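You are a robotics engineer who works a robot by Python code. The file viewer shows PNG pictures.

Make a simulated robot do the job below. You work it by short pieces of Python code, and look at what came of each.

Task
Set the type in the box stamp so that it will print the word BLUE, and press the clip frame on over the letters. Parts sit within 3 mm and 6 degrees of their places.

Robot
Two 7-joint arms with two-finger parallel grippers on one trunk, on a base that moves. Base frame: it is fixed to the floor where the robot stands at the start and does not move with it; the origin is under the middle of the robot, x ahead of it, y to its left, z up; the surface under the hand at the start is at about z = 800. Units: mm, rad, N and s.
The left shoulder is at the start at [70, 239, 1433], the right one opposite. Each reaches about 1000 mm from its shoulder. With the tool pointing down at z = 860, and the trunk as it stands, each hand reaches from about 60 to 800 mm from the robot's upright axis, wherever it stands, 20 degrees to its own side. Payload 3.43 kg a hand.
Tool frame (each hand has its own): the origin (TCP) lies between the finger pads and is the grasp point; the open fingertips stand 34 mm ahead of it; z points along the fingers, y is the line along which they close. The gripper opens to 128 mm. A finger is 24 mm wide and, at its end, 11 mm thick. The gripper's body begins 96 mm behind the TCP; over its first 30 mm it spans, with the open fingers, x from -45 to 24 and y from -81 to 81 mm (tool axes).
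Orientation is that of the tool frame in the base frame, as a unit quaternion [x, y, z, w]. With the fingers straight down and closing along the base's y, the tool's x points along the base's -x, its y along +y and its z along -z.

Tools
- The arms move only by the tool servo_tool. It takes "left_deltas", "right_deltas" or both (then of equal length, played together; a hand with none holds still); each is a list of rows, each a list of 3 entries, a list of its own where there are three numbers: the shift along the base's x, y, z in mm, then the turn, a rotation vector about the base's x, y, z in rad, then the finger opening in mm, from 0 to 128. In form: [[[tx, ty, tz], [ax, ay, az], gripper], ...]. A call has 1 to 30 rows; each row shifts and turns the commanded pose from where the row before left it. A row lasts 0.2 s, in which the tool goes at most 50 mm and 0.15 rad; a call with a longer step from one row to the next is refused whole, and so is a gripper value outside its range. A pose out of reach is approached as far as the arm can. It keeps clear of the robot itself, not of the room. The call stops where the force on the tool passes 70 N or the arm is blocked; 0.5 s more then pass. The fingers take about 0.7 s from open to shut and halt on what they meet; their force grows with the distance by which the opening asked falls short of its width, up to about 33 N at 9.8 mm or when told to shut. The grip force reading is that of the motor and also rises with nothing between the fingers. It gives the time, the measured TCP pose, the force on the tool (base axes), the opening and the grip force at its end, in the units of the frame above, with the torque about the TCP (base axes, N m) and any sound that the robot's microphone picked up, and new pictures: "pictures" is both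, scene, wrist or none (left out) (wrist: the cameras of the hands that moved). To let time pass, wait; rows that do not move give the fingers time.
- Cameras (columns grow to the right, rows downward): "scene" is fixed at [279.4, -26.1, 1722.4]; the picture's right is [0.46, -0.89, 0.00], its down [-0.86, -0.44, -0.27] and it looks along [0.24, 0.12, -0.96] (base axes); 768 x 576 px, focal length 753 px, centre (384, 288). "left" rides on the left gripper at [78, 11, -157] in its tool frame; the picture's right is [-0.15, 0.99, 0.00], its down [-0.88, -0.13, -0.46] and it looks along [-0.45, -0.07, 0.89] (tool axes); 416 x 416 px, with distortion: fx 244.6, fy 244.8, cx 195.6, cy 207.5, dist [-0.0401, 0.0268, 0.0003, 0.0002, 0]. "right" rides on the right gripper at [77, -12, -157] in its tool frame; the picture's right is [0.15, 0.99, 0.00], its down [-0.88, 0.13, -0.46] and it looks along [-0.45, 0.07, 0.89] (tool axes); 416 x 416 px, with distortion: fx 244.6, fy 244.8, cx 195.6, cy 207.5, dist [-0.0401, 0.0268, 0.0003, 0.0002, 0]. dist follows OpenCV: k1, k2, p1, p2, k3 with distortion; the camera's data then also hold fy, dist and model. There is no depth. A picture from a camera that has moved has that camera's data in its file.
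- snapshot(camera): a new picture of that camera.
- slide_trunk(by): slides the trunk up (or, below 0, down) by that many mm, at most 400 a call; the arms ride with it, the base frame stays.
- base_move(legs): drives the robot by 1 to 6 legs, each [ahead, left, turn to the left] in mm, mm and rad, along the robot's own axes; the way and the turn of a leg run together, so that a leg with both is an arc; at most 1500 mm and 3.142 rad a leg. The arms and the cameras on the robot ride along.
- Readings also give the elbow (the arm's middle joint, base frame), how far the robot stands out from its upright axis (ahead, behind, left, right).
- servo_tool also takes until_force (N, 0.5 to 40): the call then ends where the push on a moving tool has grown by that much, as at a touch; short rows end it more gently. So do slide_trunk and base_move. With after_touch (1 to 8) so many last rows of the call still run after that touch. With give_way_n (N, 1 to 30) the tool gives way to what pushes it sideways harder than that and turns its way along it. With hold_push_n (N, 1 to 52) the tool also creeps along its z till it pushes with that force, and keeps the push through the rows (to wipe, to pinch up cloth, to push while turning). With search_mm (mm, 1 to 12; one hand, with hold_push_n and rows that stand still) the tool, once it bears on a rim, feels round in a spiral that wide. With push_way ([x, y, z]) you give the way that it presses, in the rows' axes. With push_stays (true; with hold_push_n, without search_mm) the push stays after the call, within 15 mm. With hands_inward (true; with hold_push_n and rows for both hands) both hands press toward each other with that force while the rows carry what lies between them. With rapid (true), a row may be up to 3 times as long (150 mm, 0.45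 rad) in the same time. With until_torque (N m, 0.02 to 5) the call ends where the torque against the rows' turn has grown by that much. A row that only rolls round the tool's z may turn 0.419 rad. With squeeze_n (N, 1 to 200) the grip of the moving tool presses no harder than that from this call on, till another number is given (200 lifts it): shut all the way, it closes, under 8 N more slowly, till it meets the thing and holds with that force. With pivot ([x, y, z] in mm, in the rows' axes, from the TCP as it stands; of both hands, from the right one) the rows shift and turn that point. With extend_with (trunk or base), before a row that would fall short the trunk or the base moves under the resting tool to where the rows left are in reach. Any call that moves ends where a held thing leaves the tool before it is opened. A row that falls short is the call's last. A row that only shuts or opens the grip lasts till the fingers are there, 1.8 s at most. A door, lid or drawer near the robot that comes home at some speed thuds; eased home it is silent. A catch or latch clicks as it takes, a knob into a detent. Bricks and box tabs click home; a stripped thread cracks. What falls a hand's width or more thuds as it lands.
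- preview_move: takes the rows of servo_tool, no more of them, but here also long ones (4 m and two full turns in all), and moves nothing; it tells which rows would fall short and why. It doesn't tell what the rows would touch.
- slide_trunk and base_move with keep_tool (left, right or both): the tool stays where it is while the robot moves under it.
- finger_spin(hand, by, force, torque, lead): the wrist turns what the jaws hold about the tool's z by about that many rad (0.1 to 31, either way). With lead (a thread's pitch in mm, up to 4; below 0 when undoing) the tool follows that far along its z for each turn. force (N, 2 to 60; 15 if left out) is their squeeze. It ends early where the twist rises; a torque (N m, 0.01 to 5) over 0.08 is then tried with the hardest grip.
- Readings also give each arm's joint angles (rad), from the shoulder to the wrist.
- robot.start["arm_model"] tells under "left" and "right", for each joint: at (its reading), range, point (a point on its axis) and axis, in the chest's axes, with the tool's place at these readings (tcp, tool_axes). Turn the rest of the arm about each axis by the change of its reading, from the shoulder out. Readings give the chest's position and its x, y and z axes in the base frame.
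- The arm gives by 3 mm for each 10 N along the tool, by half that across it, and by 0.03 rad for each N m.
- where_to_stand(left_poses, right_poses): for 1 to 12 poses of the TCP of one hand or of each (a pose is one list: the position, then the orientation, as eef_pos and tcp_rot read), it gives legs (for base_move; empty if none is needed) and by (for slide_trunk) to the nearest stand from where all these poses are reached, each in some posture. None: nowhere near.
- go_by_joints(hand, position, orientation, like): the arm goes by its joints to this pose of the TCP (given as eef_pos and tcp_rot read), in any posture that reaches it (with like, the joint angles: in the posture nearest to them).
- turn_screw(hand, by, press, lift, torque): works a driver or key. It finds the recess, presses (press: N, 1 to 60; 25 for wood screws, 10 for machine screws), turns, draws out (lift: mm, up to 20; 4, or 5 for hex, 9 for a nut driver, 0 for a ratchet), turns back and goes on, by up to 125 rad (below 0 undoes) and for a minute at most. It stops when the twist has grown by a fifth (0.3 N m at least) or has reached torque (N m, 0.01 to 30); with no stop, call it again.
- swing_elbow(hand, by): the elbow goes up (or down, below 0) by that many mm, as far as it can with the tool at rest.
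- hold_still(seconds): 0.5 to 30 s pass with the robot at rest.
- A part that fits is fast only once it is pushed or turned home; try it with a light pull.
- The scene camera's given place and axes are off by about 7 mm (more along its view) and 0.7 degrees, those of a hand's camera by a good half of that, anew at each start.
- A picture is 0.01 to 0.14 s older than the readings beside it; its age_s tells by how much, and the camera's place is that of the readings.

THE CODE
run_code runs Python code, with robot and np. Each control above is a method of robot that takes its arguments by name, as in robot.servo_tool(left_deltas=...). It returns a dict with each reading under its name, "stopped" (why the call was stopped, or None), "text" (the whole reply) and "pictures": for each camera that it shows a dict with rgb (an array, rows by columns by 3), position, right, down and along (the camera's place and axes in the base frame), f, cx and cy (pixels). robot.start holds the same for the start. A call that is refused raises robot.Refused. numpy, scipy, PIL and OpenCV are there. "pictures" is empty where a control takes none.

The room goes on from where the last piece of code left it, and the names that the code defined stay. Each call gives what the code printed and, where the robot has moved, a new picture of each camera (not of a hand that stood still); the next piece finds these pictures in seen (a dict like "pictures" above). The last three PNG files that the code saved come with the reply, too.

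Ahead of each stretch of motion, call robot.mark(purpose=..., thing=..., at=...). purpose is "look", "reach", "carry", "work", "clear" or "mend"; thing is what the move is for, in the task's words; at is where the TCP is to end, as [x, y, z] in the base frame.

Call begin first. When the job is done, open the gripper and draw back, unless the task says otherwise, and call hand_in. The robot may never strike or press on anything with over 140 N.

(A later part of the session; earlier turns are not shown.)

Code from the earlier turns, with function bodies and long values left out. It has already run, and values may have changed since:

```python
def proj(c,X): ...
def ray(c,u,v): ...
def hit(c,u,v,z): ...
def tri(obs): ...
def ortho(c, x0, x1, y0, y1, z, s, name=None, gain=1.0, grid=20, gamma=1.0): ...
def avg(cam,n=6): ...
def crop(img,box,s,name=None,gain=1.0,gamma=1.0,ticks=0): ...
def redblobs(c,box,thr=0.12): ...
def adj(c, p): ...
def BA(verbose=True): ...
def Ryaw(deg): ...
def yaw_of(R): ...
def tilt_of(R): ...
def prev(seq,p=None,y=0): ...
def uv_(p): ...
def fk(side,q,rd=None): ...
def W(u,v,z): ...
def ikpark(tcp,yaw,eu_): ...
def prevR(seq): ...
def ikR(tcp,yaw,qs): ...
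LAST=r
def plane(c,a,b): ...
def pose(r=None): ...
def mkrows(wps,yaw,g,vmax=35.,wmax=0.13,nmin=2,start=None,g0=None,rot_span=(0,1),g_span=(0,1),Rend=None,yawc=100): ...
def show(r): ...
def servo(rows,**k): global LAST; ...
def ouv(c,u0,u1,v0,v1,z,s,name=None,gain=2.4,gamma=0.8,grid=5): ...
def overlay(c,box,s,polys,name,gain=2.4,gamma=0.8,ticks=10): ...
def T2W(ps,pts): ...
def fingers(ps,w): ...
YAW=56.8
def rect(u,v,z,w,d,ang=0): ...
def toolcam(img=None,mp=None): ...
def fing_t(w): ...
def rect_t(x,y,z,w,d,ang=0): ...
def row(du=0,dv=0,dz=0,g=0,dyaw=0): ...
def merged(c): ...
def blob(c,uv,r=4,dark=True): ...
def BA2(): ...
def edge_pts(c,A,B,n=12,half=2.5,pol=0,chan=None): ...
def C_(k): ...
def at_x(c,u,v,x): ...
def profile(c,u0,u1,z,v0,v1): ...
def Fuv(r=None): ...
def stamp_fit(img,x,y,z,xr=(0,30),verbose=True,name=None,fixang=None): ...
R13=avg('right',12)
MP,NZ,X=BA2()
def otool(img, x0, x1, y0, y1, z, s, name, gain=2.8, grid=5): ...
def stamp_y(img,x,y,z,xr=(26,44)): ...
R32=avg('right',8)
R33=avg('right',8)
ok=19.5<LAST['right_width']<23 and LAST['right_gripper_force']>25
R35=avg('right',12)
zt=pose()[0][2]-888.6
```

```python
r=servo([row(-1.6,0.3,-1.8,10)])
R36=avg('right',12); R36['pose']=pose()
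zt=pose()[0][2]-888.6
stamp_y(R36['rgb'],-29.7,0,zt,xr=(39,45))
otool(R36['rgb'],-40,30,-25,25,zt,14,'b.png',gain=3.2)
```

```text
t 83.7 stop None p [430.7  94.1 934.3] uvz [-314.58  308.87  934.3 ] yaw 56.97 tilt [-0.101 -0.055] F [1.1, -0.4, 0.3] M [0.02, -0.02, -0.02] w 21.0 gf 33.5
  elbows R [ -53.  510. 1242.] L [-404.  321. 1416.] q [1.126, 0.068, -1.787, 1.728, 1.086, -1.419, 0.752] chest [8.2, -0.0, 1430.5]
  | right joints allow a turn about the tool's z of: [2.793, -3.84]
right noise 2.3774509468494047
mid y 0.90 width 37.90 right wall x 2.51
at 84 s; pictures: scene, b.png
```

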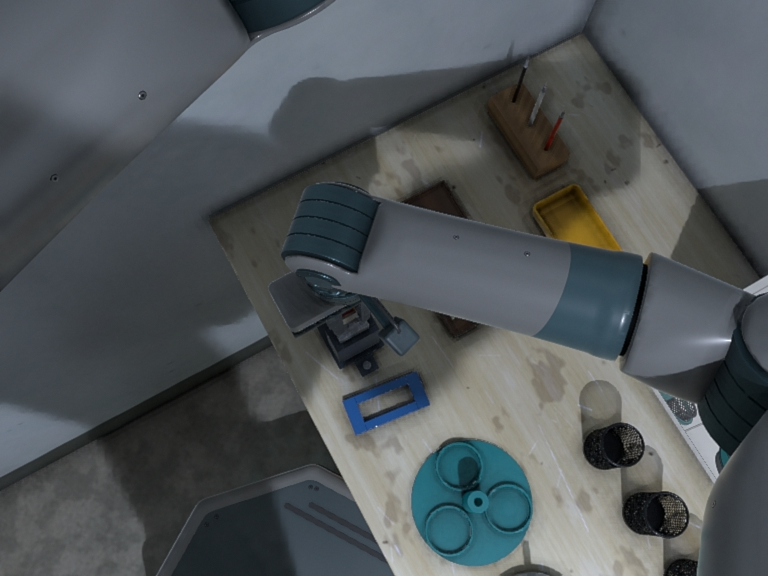

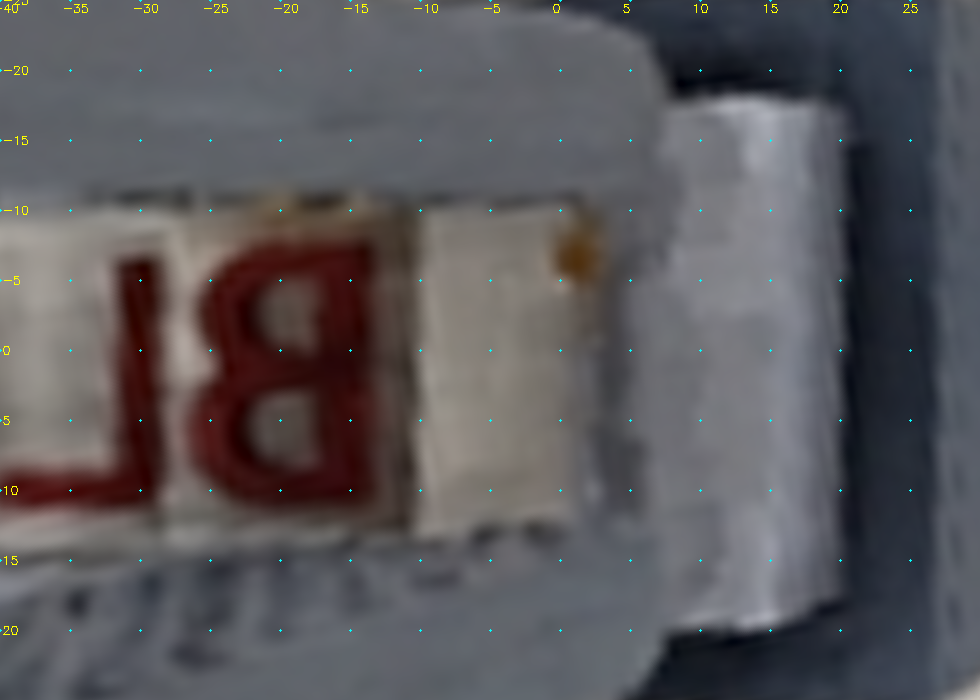

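```python
r=servo([row(0,-0.75,-0.4,10)])
R37=avg('right',12); R37['pose']=pose()
zt=pose()[0][2]-888.6
my,xe=stamp_y(R37['rgb'],-29.7,0,zt,xr=(39,45))
otool(R37['rgb'],-40,30,-25,25,zt,14,'a.png',gain=3.2)
if abs(my)<0.35:
    r=servo([row(0,0,-1.9,10)]*4+[row(g=10)]*2,until_force=8)
    print('F uvz',Fuv())
    R38=avg('right',10); R38['pose']=pose()
    zt=pose()[0][2]-888.6
    otool(R38['rgb'],-70,30,-25,25,20.3,10,'b.png',gain=3.2)
```

```text
t 84.3 stop None p [431.9  92.8 934.4] uvz [-314.14  310.58  934.4 ] yaw 56.97 tilt [0. 0.] F [-0.9, 0.2, -0.2] M [0.0, -0.01, -0.03] w 21.0 gf 32.8
  elbows R [ -50.  510. 1241.] L [-404.  321. 1416.] q [1.126, 0.066, -1.787, 1.724, 1.084, -1.419, 0.752] chest [8.2, -0.0, 1430.5]
  | right joints allow a turn about the tool's z of: [2.793, -3.84]
right noise 2.0689400444993407
mid y 0.54 width 38.10 right wall x 3.30
at 84 s; pictures: scene, a.png
```

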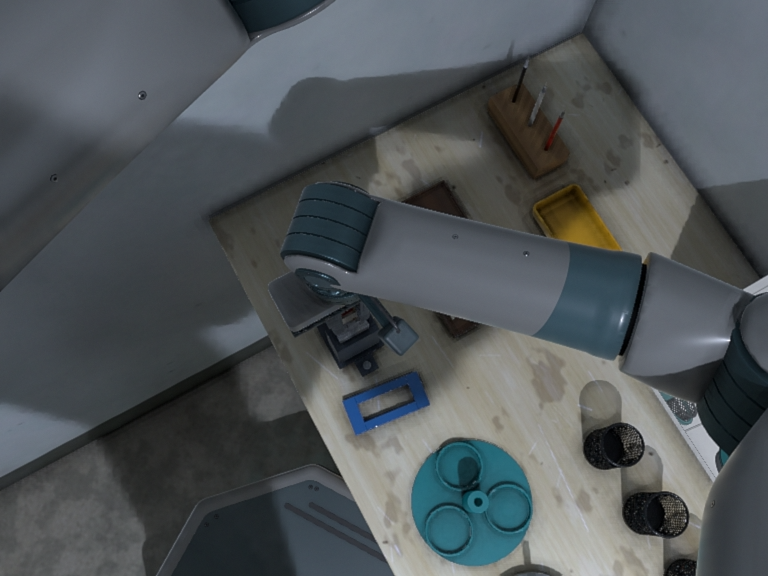

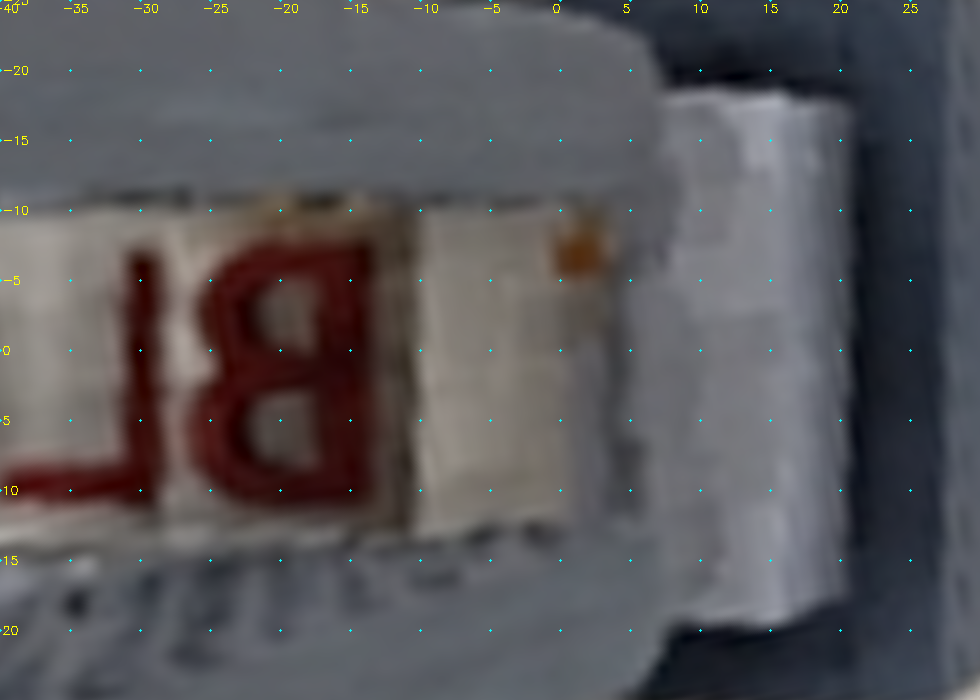

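```python
r=servo([row(0.3,-0.5,-0.3,10),row(0,0,-1.2,10)]+[row(0,0,-2.1,10)]*3+[row(g=10)]*2,until_force=8)
print('F uvz',Fuv())
R38=avg('right',10); R38['pose']=pose()
zt=pose()[0][2]-888.6
otool(R38['rgb'],-70,30,-25,25,20.3,10,'b.png',gain=3.2)
```

```text
t 85.8 stop None p [431.3  94.7 926.7] uvz [-315.41  309.04  926.7 ] yaw 56.97 tilt [0. 0.] F [-0.1, 0.3, 1.8] M [-0.01, -0.04, -0.03] w 21.0 gf 32.4
  elbows R [ -50.  506. 1237.] L [-404.  321. 1416.] q [1.114, 0.066, -1.794, 1.714, 1.072, -1.408, 0.749] chest [8.0, -0.1, 1430.5]
  | right joints allow a turn about the tool's z of: [2.967, -4.014]
F uvz [-0.2 -0.2  1.8]
right noise 1.5231319742107718
at 86 s; pictures: scene, right, b.png
```

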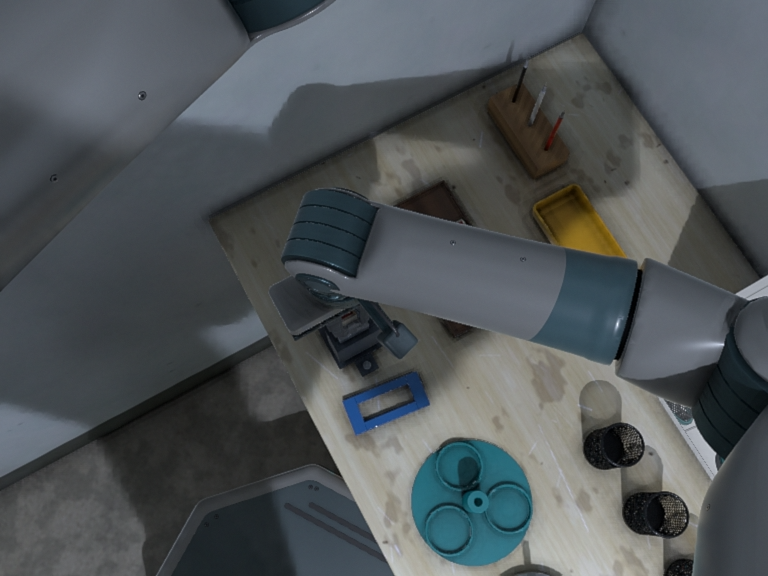

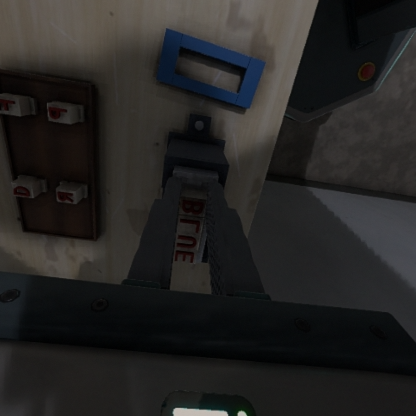

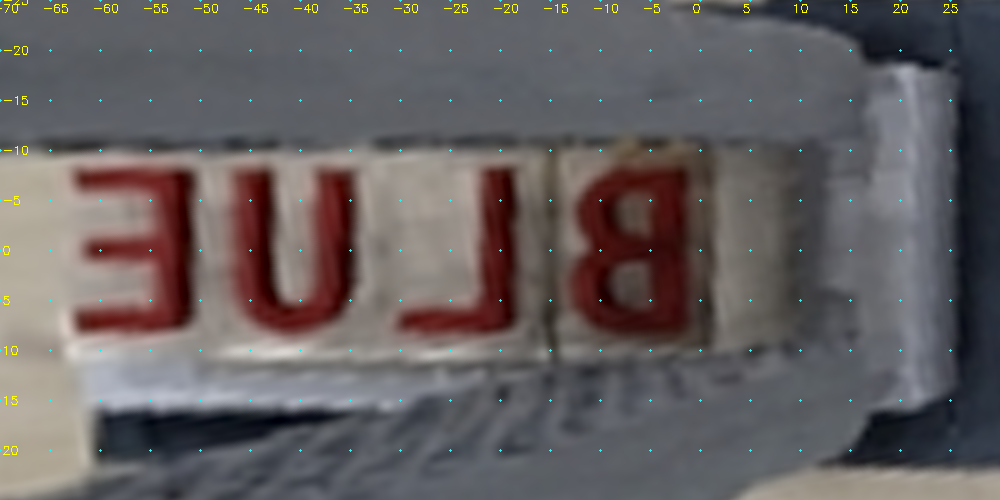

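```python
p,R=pose()
robot.mark(purpose='clear',thing='letter B',at=(p+[0,0,30]).round().tolist())
r=servo([row(0,0,0,31),row(0,0,10,32),row(0,0,20,36)])
R39=avg('right',12); R39['pose']=pose()
c39=adj(merged(R39),MP['right'])
ouv(c39,-260,-180,245,365,810.1,8,'a.png',gain=3)
otool(R39['rgb'],-85,25,-25,25,pose()[0][2]-888.6-18,9,'b.png',gain=3.2)
crop(R13['rgb'],(0,30,120,290),4,'c.png',gain=3.2,gamma=0.8)
```

```text
t 87.4 stop None p [428.6  93.1 954.9] uvz [-312.59  307.66  954.9 ] yaw 56.97 tilt [-0.055  0.101] F [-0.3, -0.6, 1.2] M [-0.02, -0.02, 0.02] w 35.8 gf 0.1
  elbows R [ -53.  515. 1244.] L [-404.  321. 1416.] q [1.147, 0.072, -1.763, 1.765, 1.107, -1.45, 0.771] chest [8.2, -0.0, 1430.5]
  | right joints allow a turn about the tool's z of: [2.618, -3.84]
right noise 2.392350118218903
at 87 s; pictures: scene, right, a.png, b.png, c.png
```

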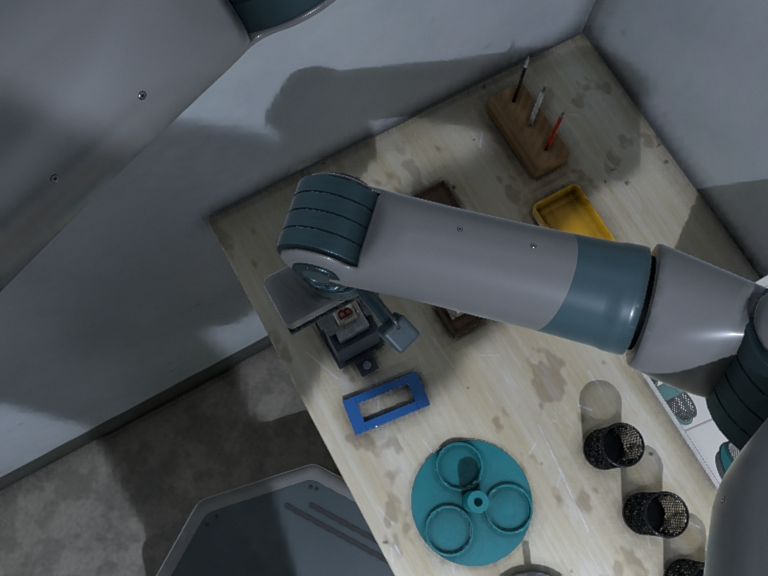

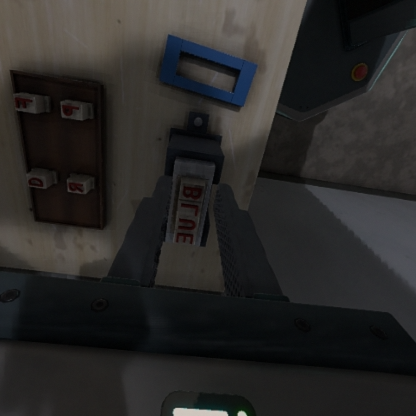

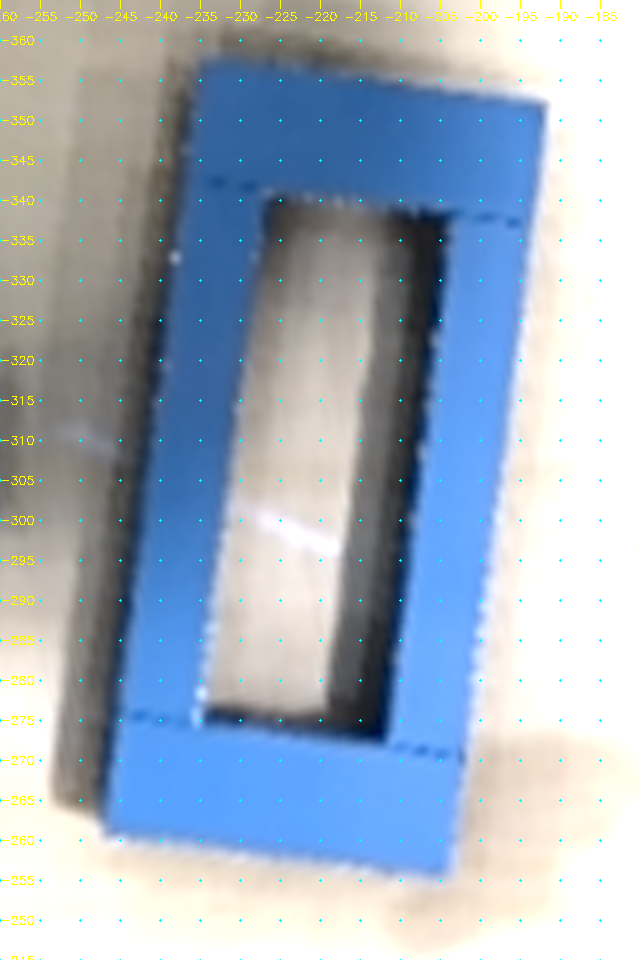

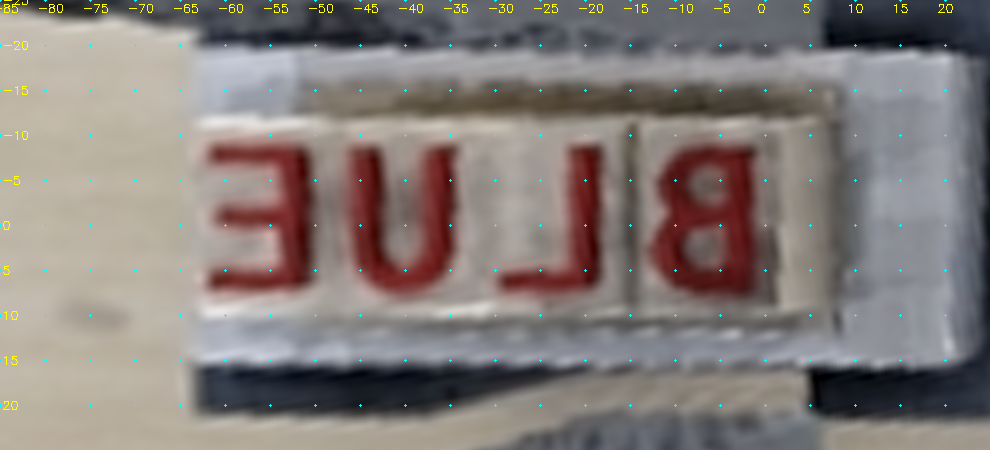

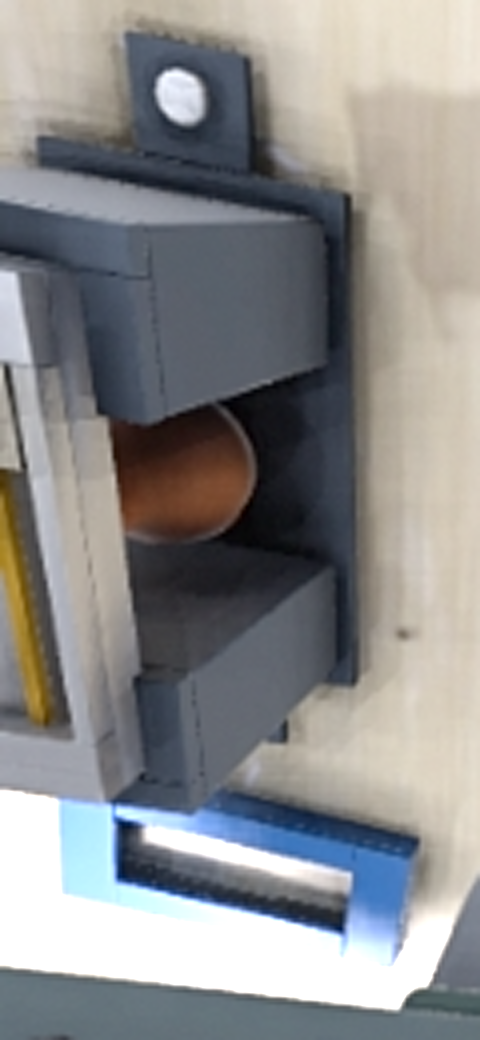

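```python
ouv(c39,-300,-180,280,340,805,8,'b.png',gain=3)
rows=mkrows([W(-270,307.2,958),W(-228,307,930),W(-219.1,306.8,870)],139.6,55,g0=36,wmax=0.149,rot_span=(0,0.9),yawc=140)
print(len(rows),robot.preview_move(right_deltas=rows)['text'])
robot.mark(purpose='reach',thing='clip frame',at=W(-219.1,306.8,836.5).round().tolist())
r=servo(rows)
R40=avg('right',12); R40['pose']=pose()
otool(R40['rgb'],-60,65,-50,45,pose()[0][2]-810.1,8,'a.png',gain=3)
```

```text
13 every row is in reach
t 91.6 stop None p [378.6  15.1 869.4] uvz [-219.94  308.53  869.4 ] yaw -220.50 tilt [0.119 0.323] F [-1.2, -0.6, -0.2] M [0.01, 0.02, 0.04] w 55.0 gf 0.0
  elbows R [ -27.  537. 1264.] L [-404.  321. 1416.] q [1.216, 0.136, -2.145, 1.878, 0.986, -1.136, -0.452] chest [8.0, -0.3, 1430.3]
  | right joints allow a turn about the tool's z of: [4.712, -2.793]
right noise 1.7580095774993865
at 92 s; pictures: scene, right, b.png, a.png
```

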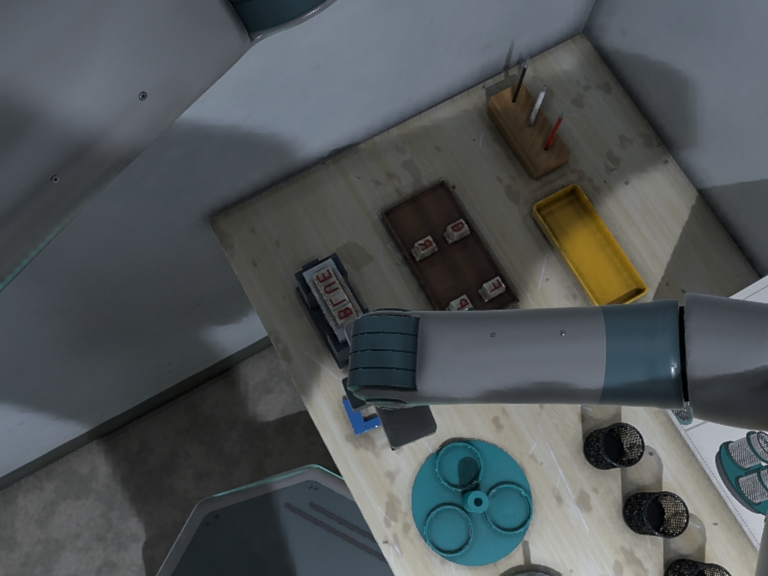

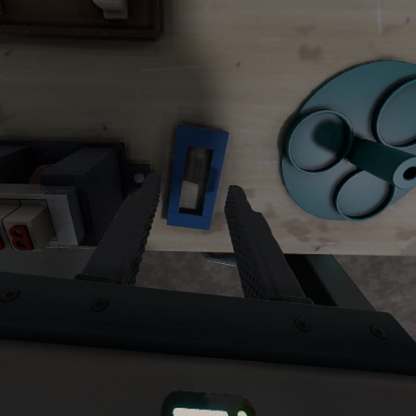

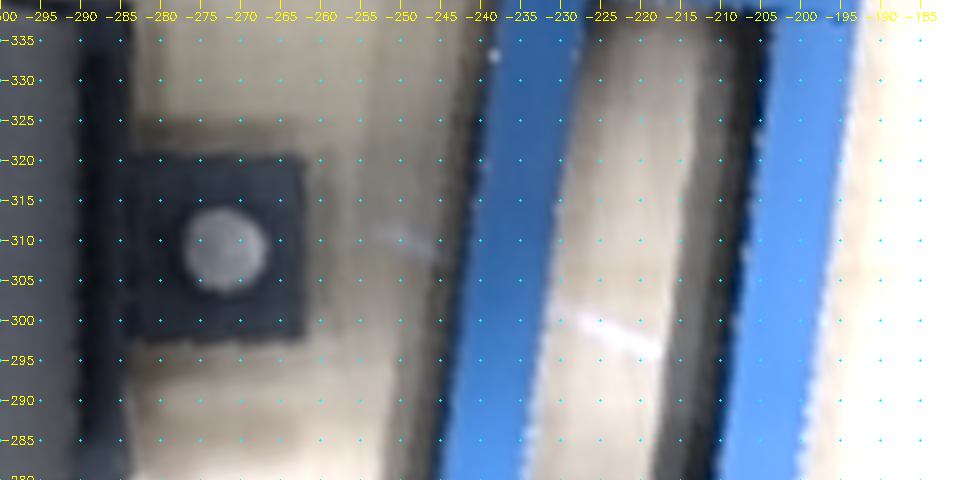

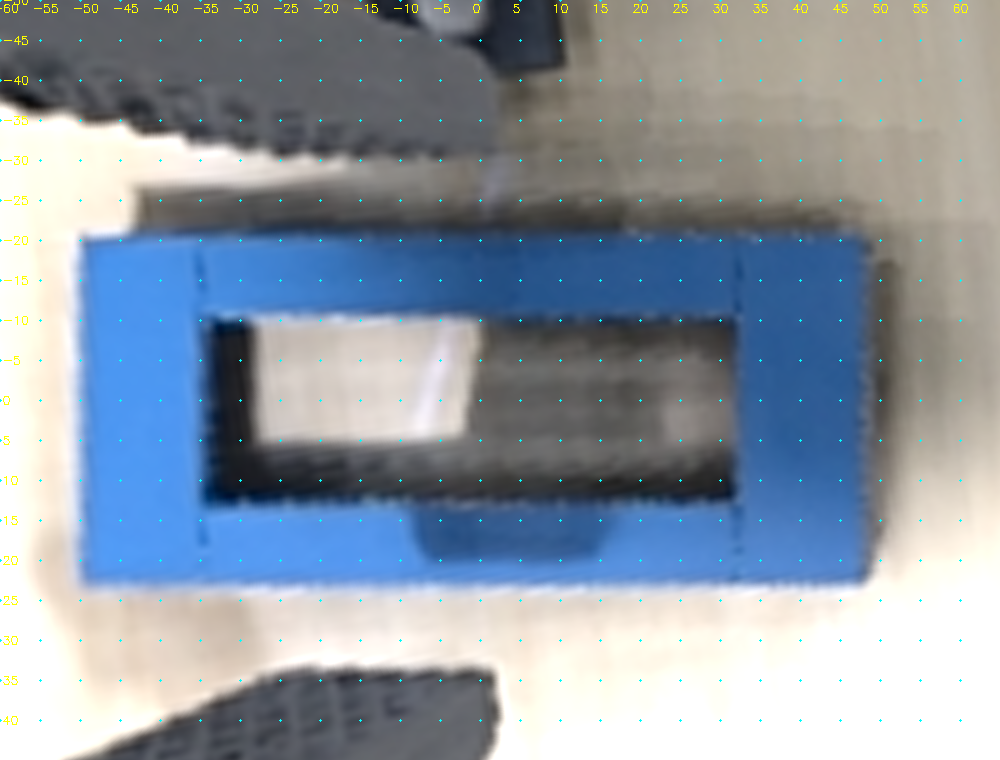

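```python
p,R=pose(); d=R.apply([-0.8,1.1,0]); d[2]=0
def rowb(d,g,dyaw=0): return [list(map(float,d)),[0,0,float(np.radians(dyaw))],float(g)]
r=servo([rowb(d*0.7+[0,0,-8],54),rowb(d*0.3+[0,0,-12],53),rowb([0,0,-8],52),rowb([0,0,-4.5],52)])
R41=avg('right',10); R41['pose']=pose()
otool(R41['rgb'],-60,65,-50,45,pose()[0][2]-810.1,8,'a.png',gain=3)
```

```text
t 92.8 stop None p [376.9  15.2 839.5] uvz [-219.1   307.05  839.5 ] yaw -220.49 tilt [0.147 0.068] F [0.5, 0.1, -0.1] M [0.05, -0.01, 0.02] w 51.8 gf 0.1
  elbows R [ -28.  527. 1243.] L [-404.  321. 1416.] q [1.166, 0.124, -2.164, 1.805, 0.96, -1.108, -0.476] chest [8.0, -0.4, 1430.3]
  | right joints allow a turn about the tool's z of: [4.887, -2.793]
right noise 1.8089625129997506
at 93 s; pictures: scene, right, a.png
```

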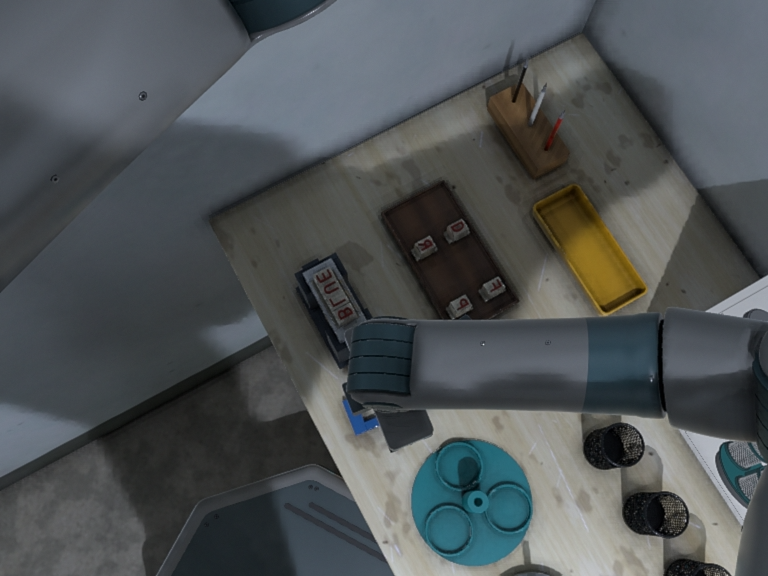

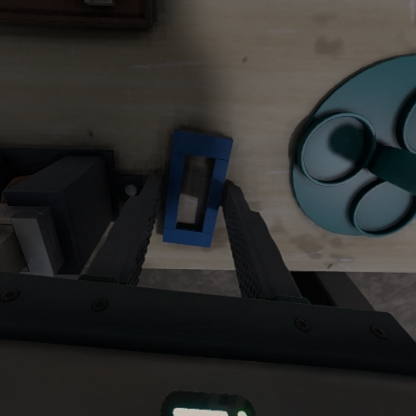

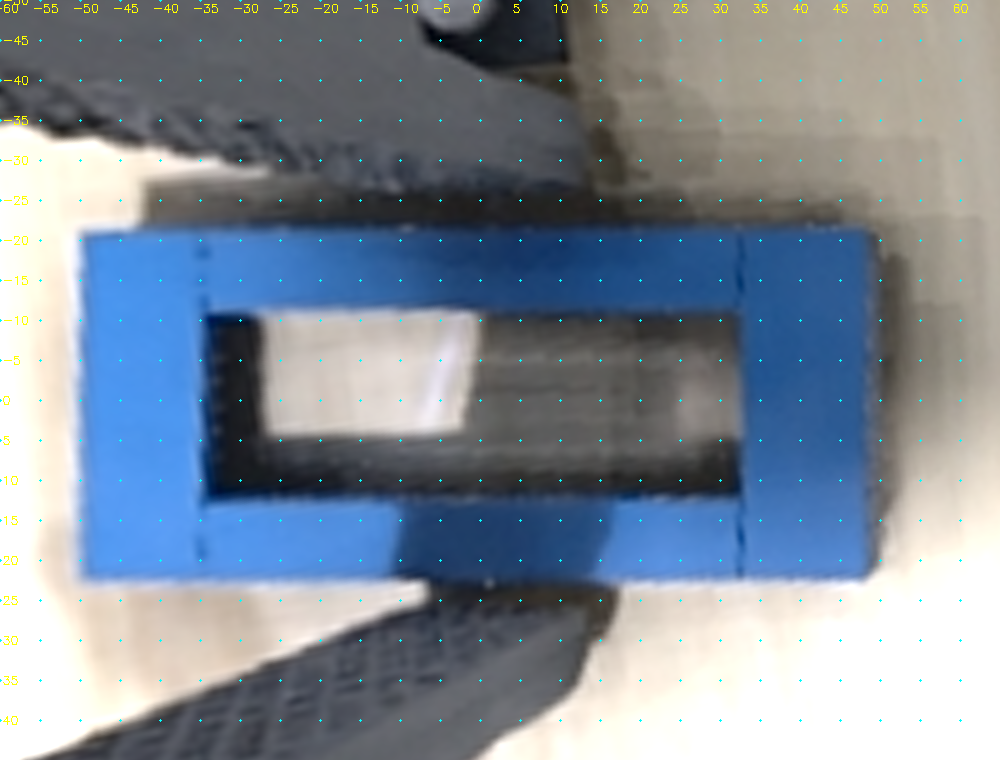

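```python
p,R=pose(); d=R.apply([-0.5,0.4,0]); d[2]=-2.2
r=servo([rowb(d,51.8),row(g=51.8),row(g=30)])
R42=avg('right',12); R42['pose']=pose()
otool(R42['rgb'],-60,65,-40,40,26.7,8,'a.png',gain=3)
```

```text
t 93.8 stop None p [377.6  14.8 836.2] uvz [-219.14  307.86  836.2 ] yaw -220.60 tilt [0.04  0.107] F [0.0, 0.0, -0.2] M [0.0, -0.02, 0.0] w 42.9 gf 33.6
  elbows R [ -25.  527. 1244.] L [-404.  321. 1416.] q [1.162, 0.124, -2.166, 1.799, 0.956, -1.103, -0.48] chest [8.0, -0.3, 1430.3]
  | right joints allow a turn about the tool's z of: [4.887, -2.793]
right noise 2.4331343748738896
at 94 s; pictures: scene, right, a.png
```

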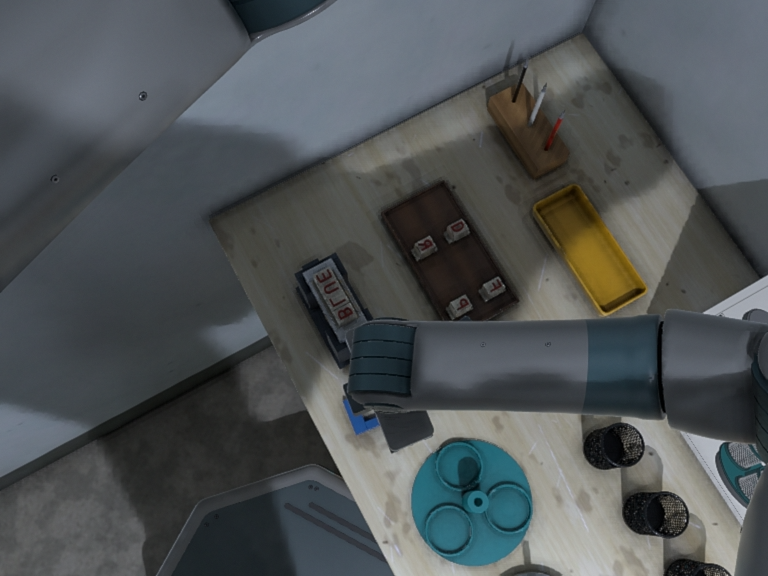

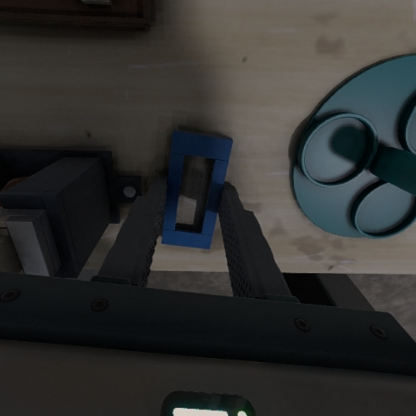

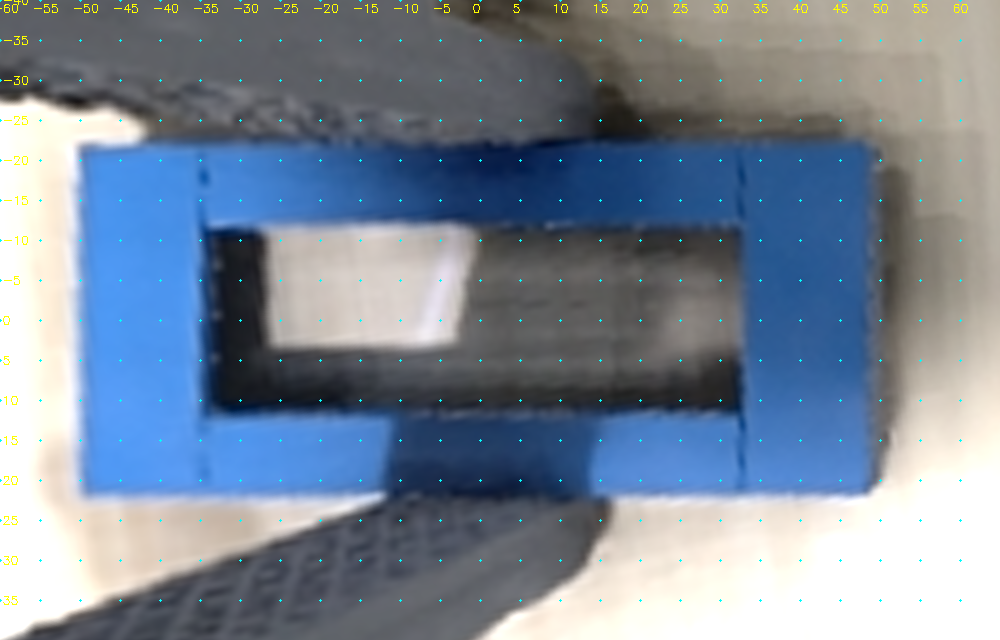

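```python
p,_=pose()
rows=mkrows([p+[0,0,45],W(-232,308,945),W(-290,309,966),W(-343.2,309.4,955)],YAW,30,g0=30,wmax=0.149,rot_span=(0.15,0.92),yawc=140)
print(len(rows),robot.preview_move(right_deltas=rows)['text'])
robot.mark(purpose='carry',thing='clip frame',at=W(-343.2,309.4,925).round().tolist())
r=servo(rows)
R43=avg('right',12); R43['pose']=pose()
otool(R43['rgb'],-60,65,-40,40,26.7,8,'a.png',gain=3)
otool(R43['rgb'],-60,65,-40,40,pose()[0][2]-906.8,8,'b.png',gain=3)
```

```text
16 every row is in reach
t 97.7 stop None p [445.4 118.9 953.3] uvz [-343.38  307.59  953.3 ] yaw 56.97 tilt [-0.155  0.046] F [-0.1, -0.5, 0.2] M [-0.02, 0.03, -0.01] w 42.9 gf 32.9
  elbows R [ -70.  503. 1251.] L [-404.  321. 1416.] q [1.152, 0.016, -1.751, 1.662, 1.129, -1.438, 0.719] chest [8.2, 0.2, 1430.2]
  | right joints allow a turn about the tool's z of: [2.793, -3.84]
right noise 2.4313128765466145
at 98 s; pictures: scene, right, a.png, b.png
```

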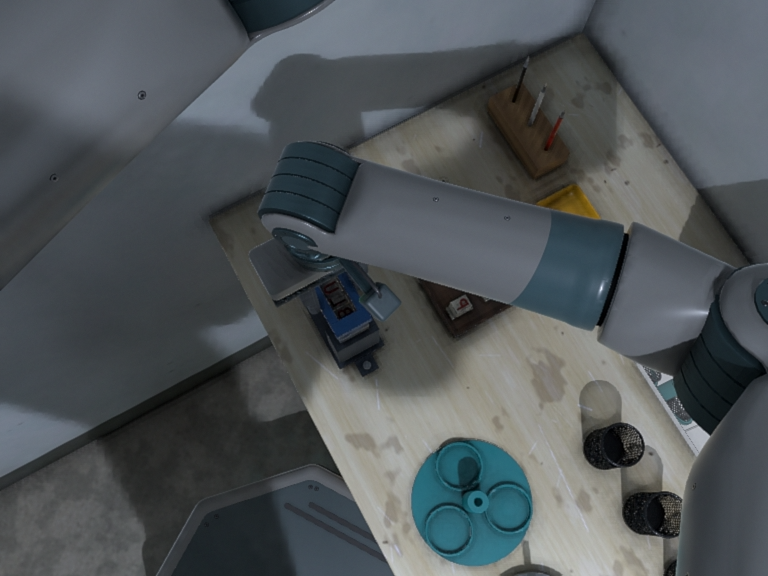

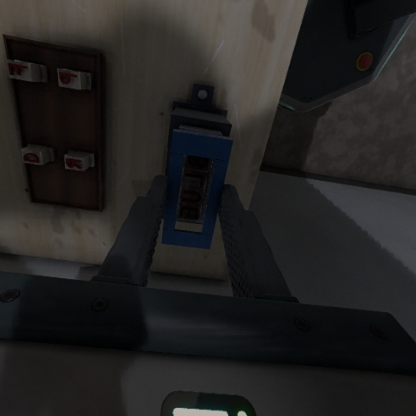

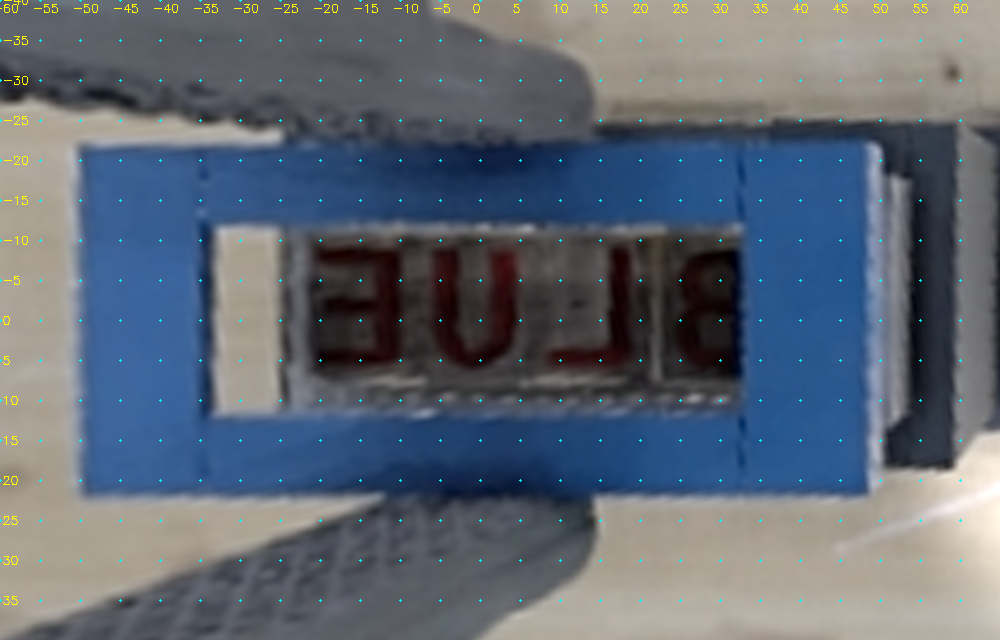

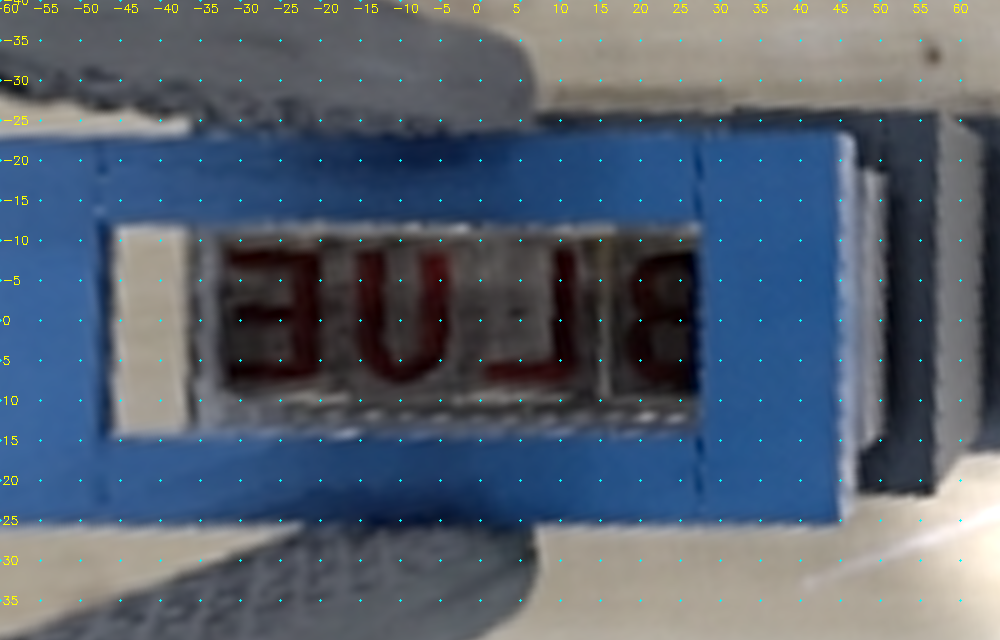

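```python
r=servo([row(0.2,0.3,-4,30,-0.1),row(0,0,-5,30),row(0,0,-3.5,30)])
R44=avg('right',14); R44['pose']=pose()
otool(R44['rgb'],-45,60,-30,30,26.7,10,'a.png',gain=3.6)
otool(R44['rgb'],-45,60,-30,30,pose()[0][2]-906.8,10,'b.png',gain=4.5)
```

```text
t 98.6 stop None p [446.6 118.1 942.5] uvz [-343.36  309.03  942.5 ] yaw 56.97 tilt [-0.201 -0.109] F [-0.3, 0.6, -0.1] M [-0.03, -0.01, 0.03] w 42.9 gf 32.7
  elbows R [ -72.  498. 1241.] L [-404.  321. 1416.] q [1.136, 0.014, -1.759, 1.641, 1.115, -1.424, 0.709] chest [8.2, 0.2, 1430.2]
  | right joints allow a turn about the tool's z of: [2.967, -3.84]
right noise 2.332695705146063
at 99 s; pictures: scene, right, a.png, b.png
```

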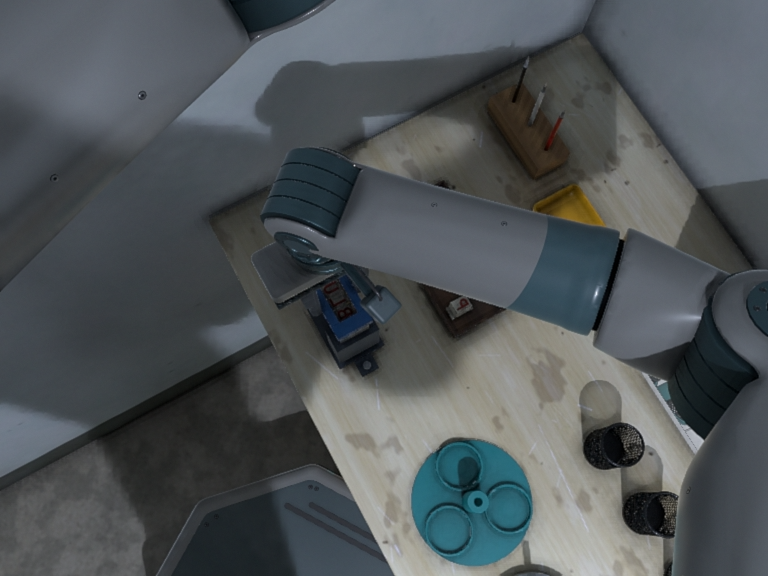

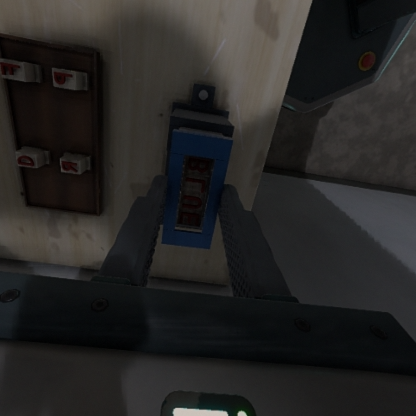

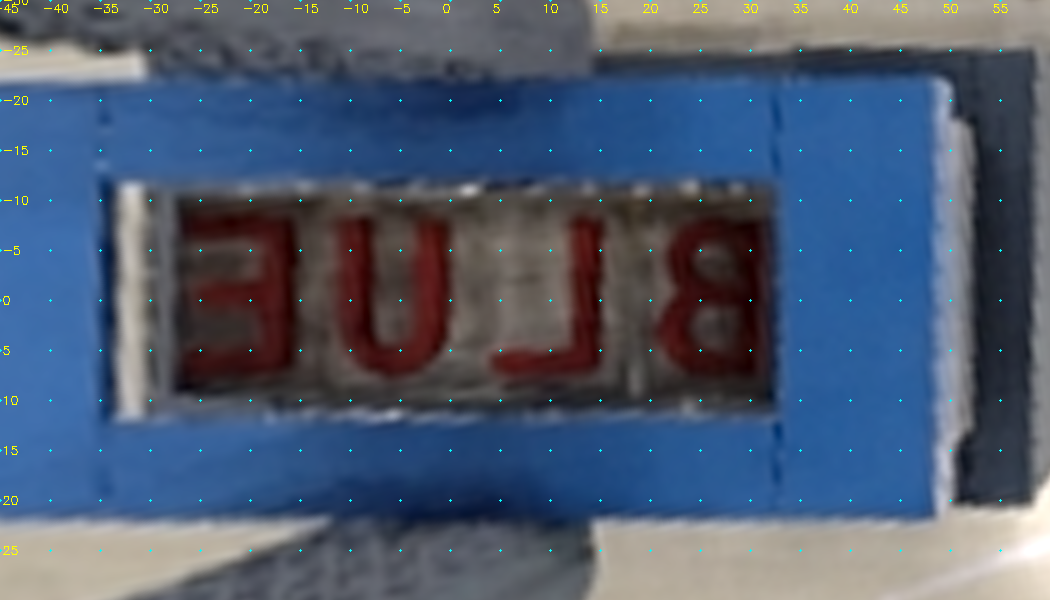

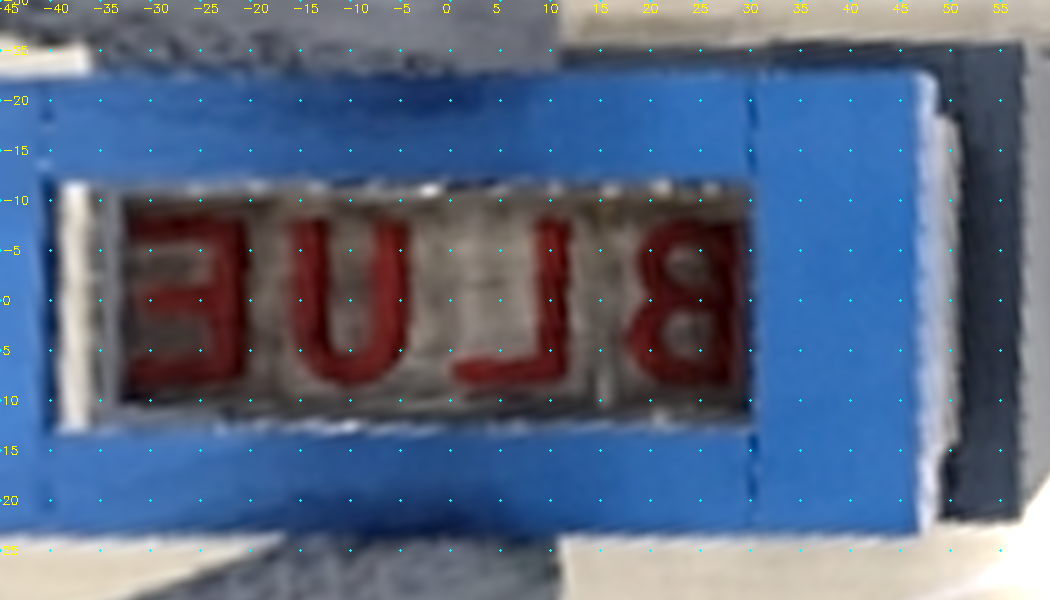

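```python
r=servo([row(0,-0.2,-2.5,30)]+[row(0,0,-3,30)]*4,until_force=6)
print('F uvz',Fuv())
R45=avg('right',14); R45['pose']=pose()
otool(R45['rgb'],-55,60,-30,30,26.7,9,'a.png',gain=3.6)
otool(R45['rgb'],-55,60,-30,30,pose()[0][2]-906.8,9,'b.png',gain=3.6)
```

```text
t 100.1 stop None p [446.3 119.5 927.6] uvz [-344.37  308.01  927.6 ] yaw 56.97 tilt [-0.155  0.046] F [0.0, -0.8, 0.1] M [0.0, 0.02, 0.0] w 42.9 gf 32.5
  elbows R [ -72.  495. 1236.] L [-404.  321. 1416.] q [1.115, 0.01, -1.772, 1.616, 1.096, -1.407, 0.698] chest [8.2, 0.2, 1430.2]
  | right joints allow a turn about the tool's z of: [2.967, -3.84]
F uvz [0.7 0.4 0.1]
right noise 2.3401613804164447
at 100 s; pictures: scene, right, a.png, b.png
```

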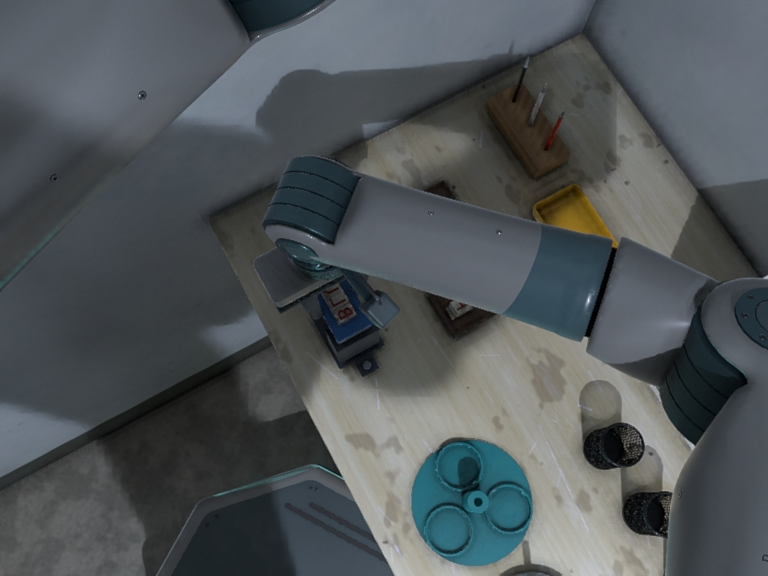

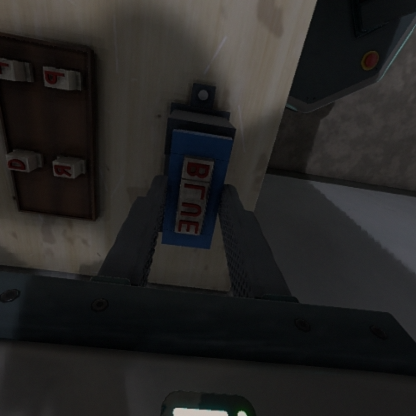

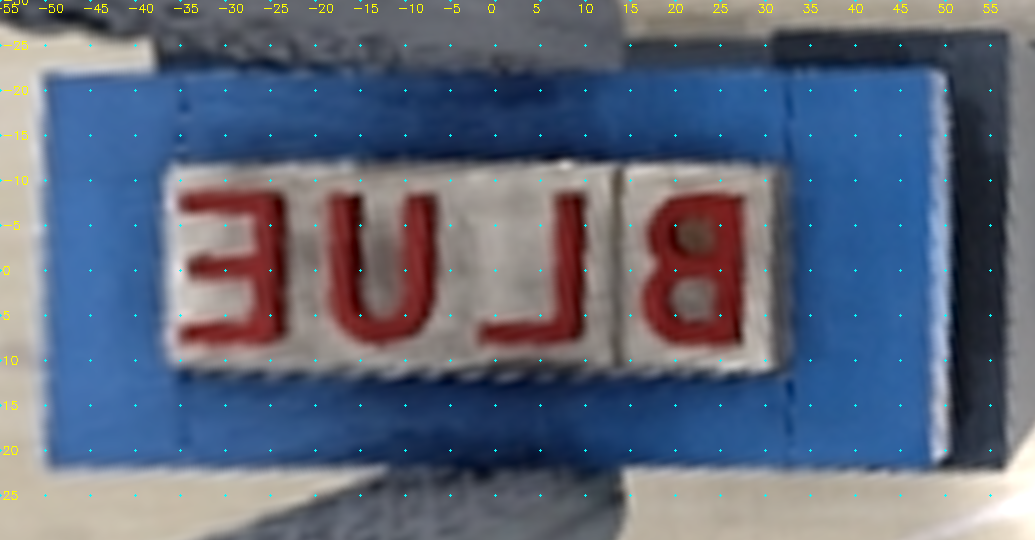

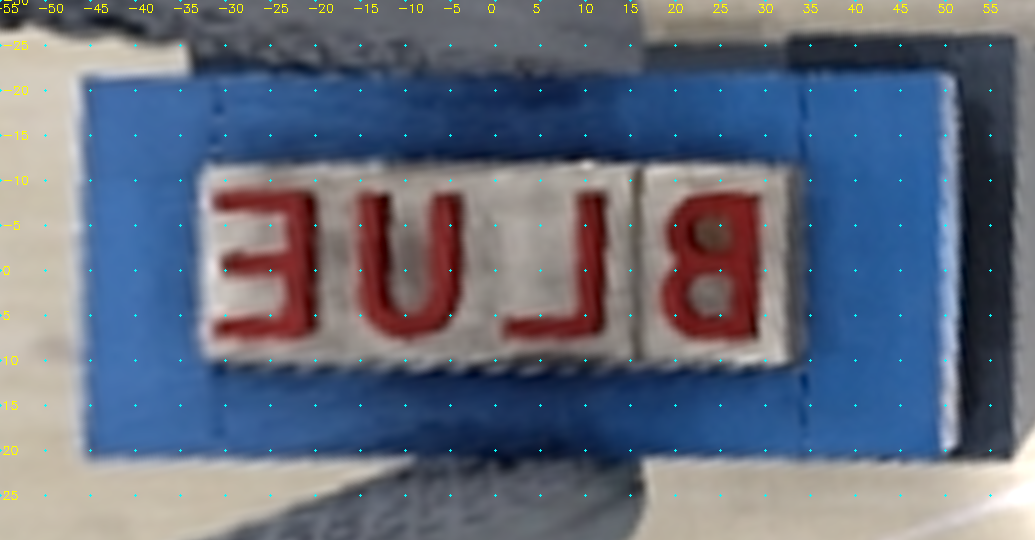

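```python
robot.mark(purpose='work',thing='clip frame',at=W(-343.5,309.3,918).round().tolist())
r=servo([row(0.5,0.4,-1,30),row(0,0,-2,30),row(0,0,-2,30),row(0,0,-1.5,30),row(g=30),row(g=30)],until_force=15)
print('F uvz',Fuv())
R46=avg('right',10); R46['pose']=pose()
otool(R46['rgb'],-55,60,-30,30,26.7,9,'a.png',gain=3.6)
```

```text
t 101.4 stop None p [446.8 118.7 920.6] uvz [-343.98  308.87  920.6 ] yaw 56.87 tilt [0.202 0.109] F [2.1, 1.2, 1.1] M [0.07, -0.09, -0.08] w 42.9 gf 32.7
  elbows R [ -73.  493. 1230.] L [-404.  321. 1416.] q [1.105, 0.012, -1.777, 1.607, 1.082, -1.396, 0.698] chest [8.5, 0.2, 1430.2]
  | right joints allow a turn about the tool's z of: [2.967, -3.84]
F uvz [-2.2  1.1  1.1]
right noise 1.6254639594290519
at 101 s; pictures: scene, right, a.png
```

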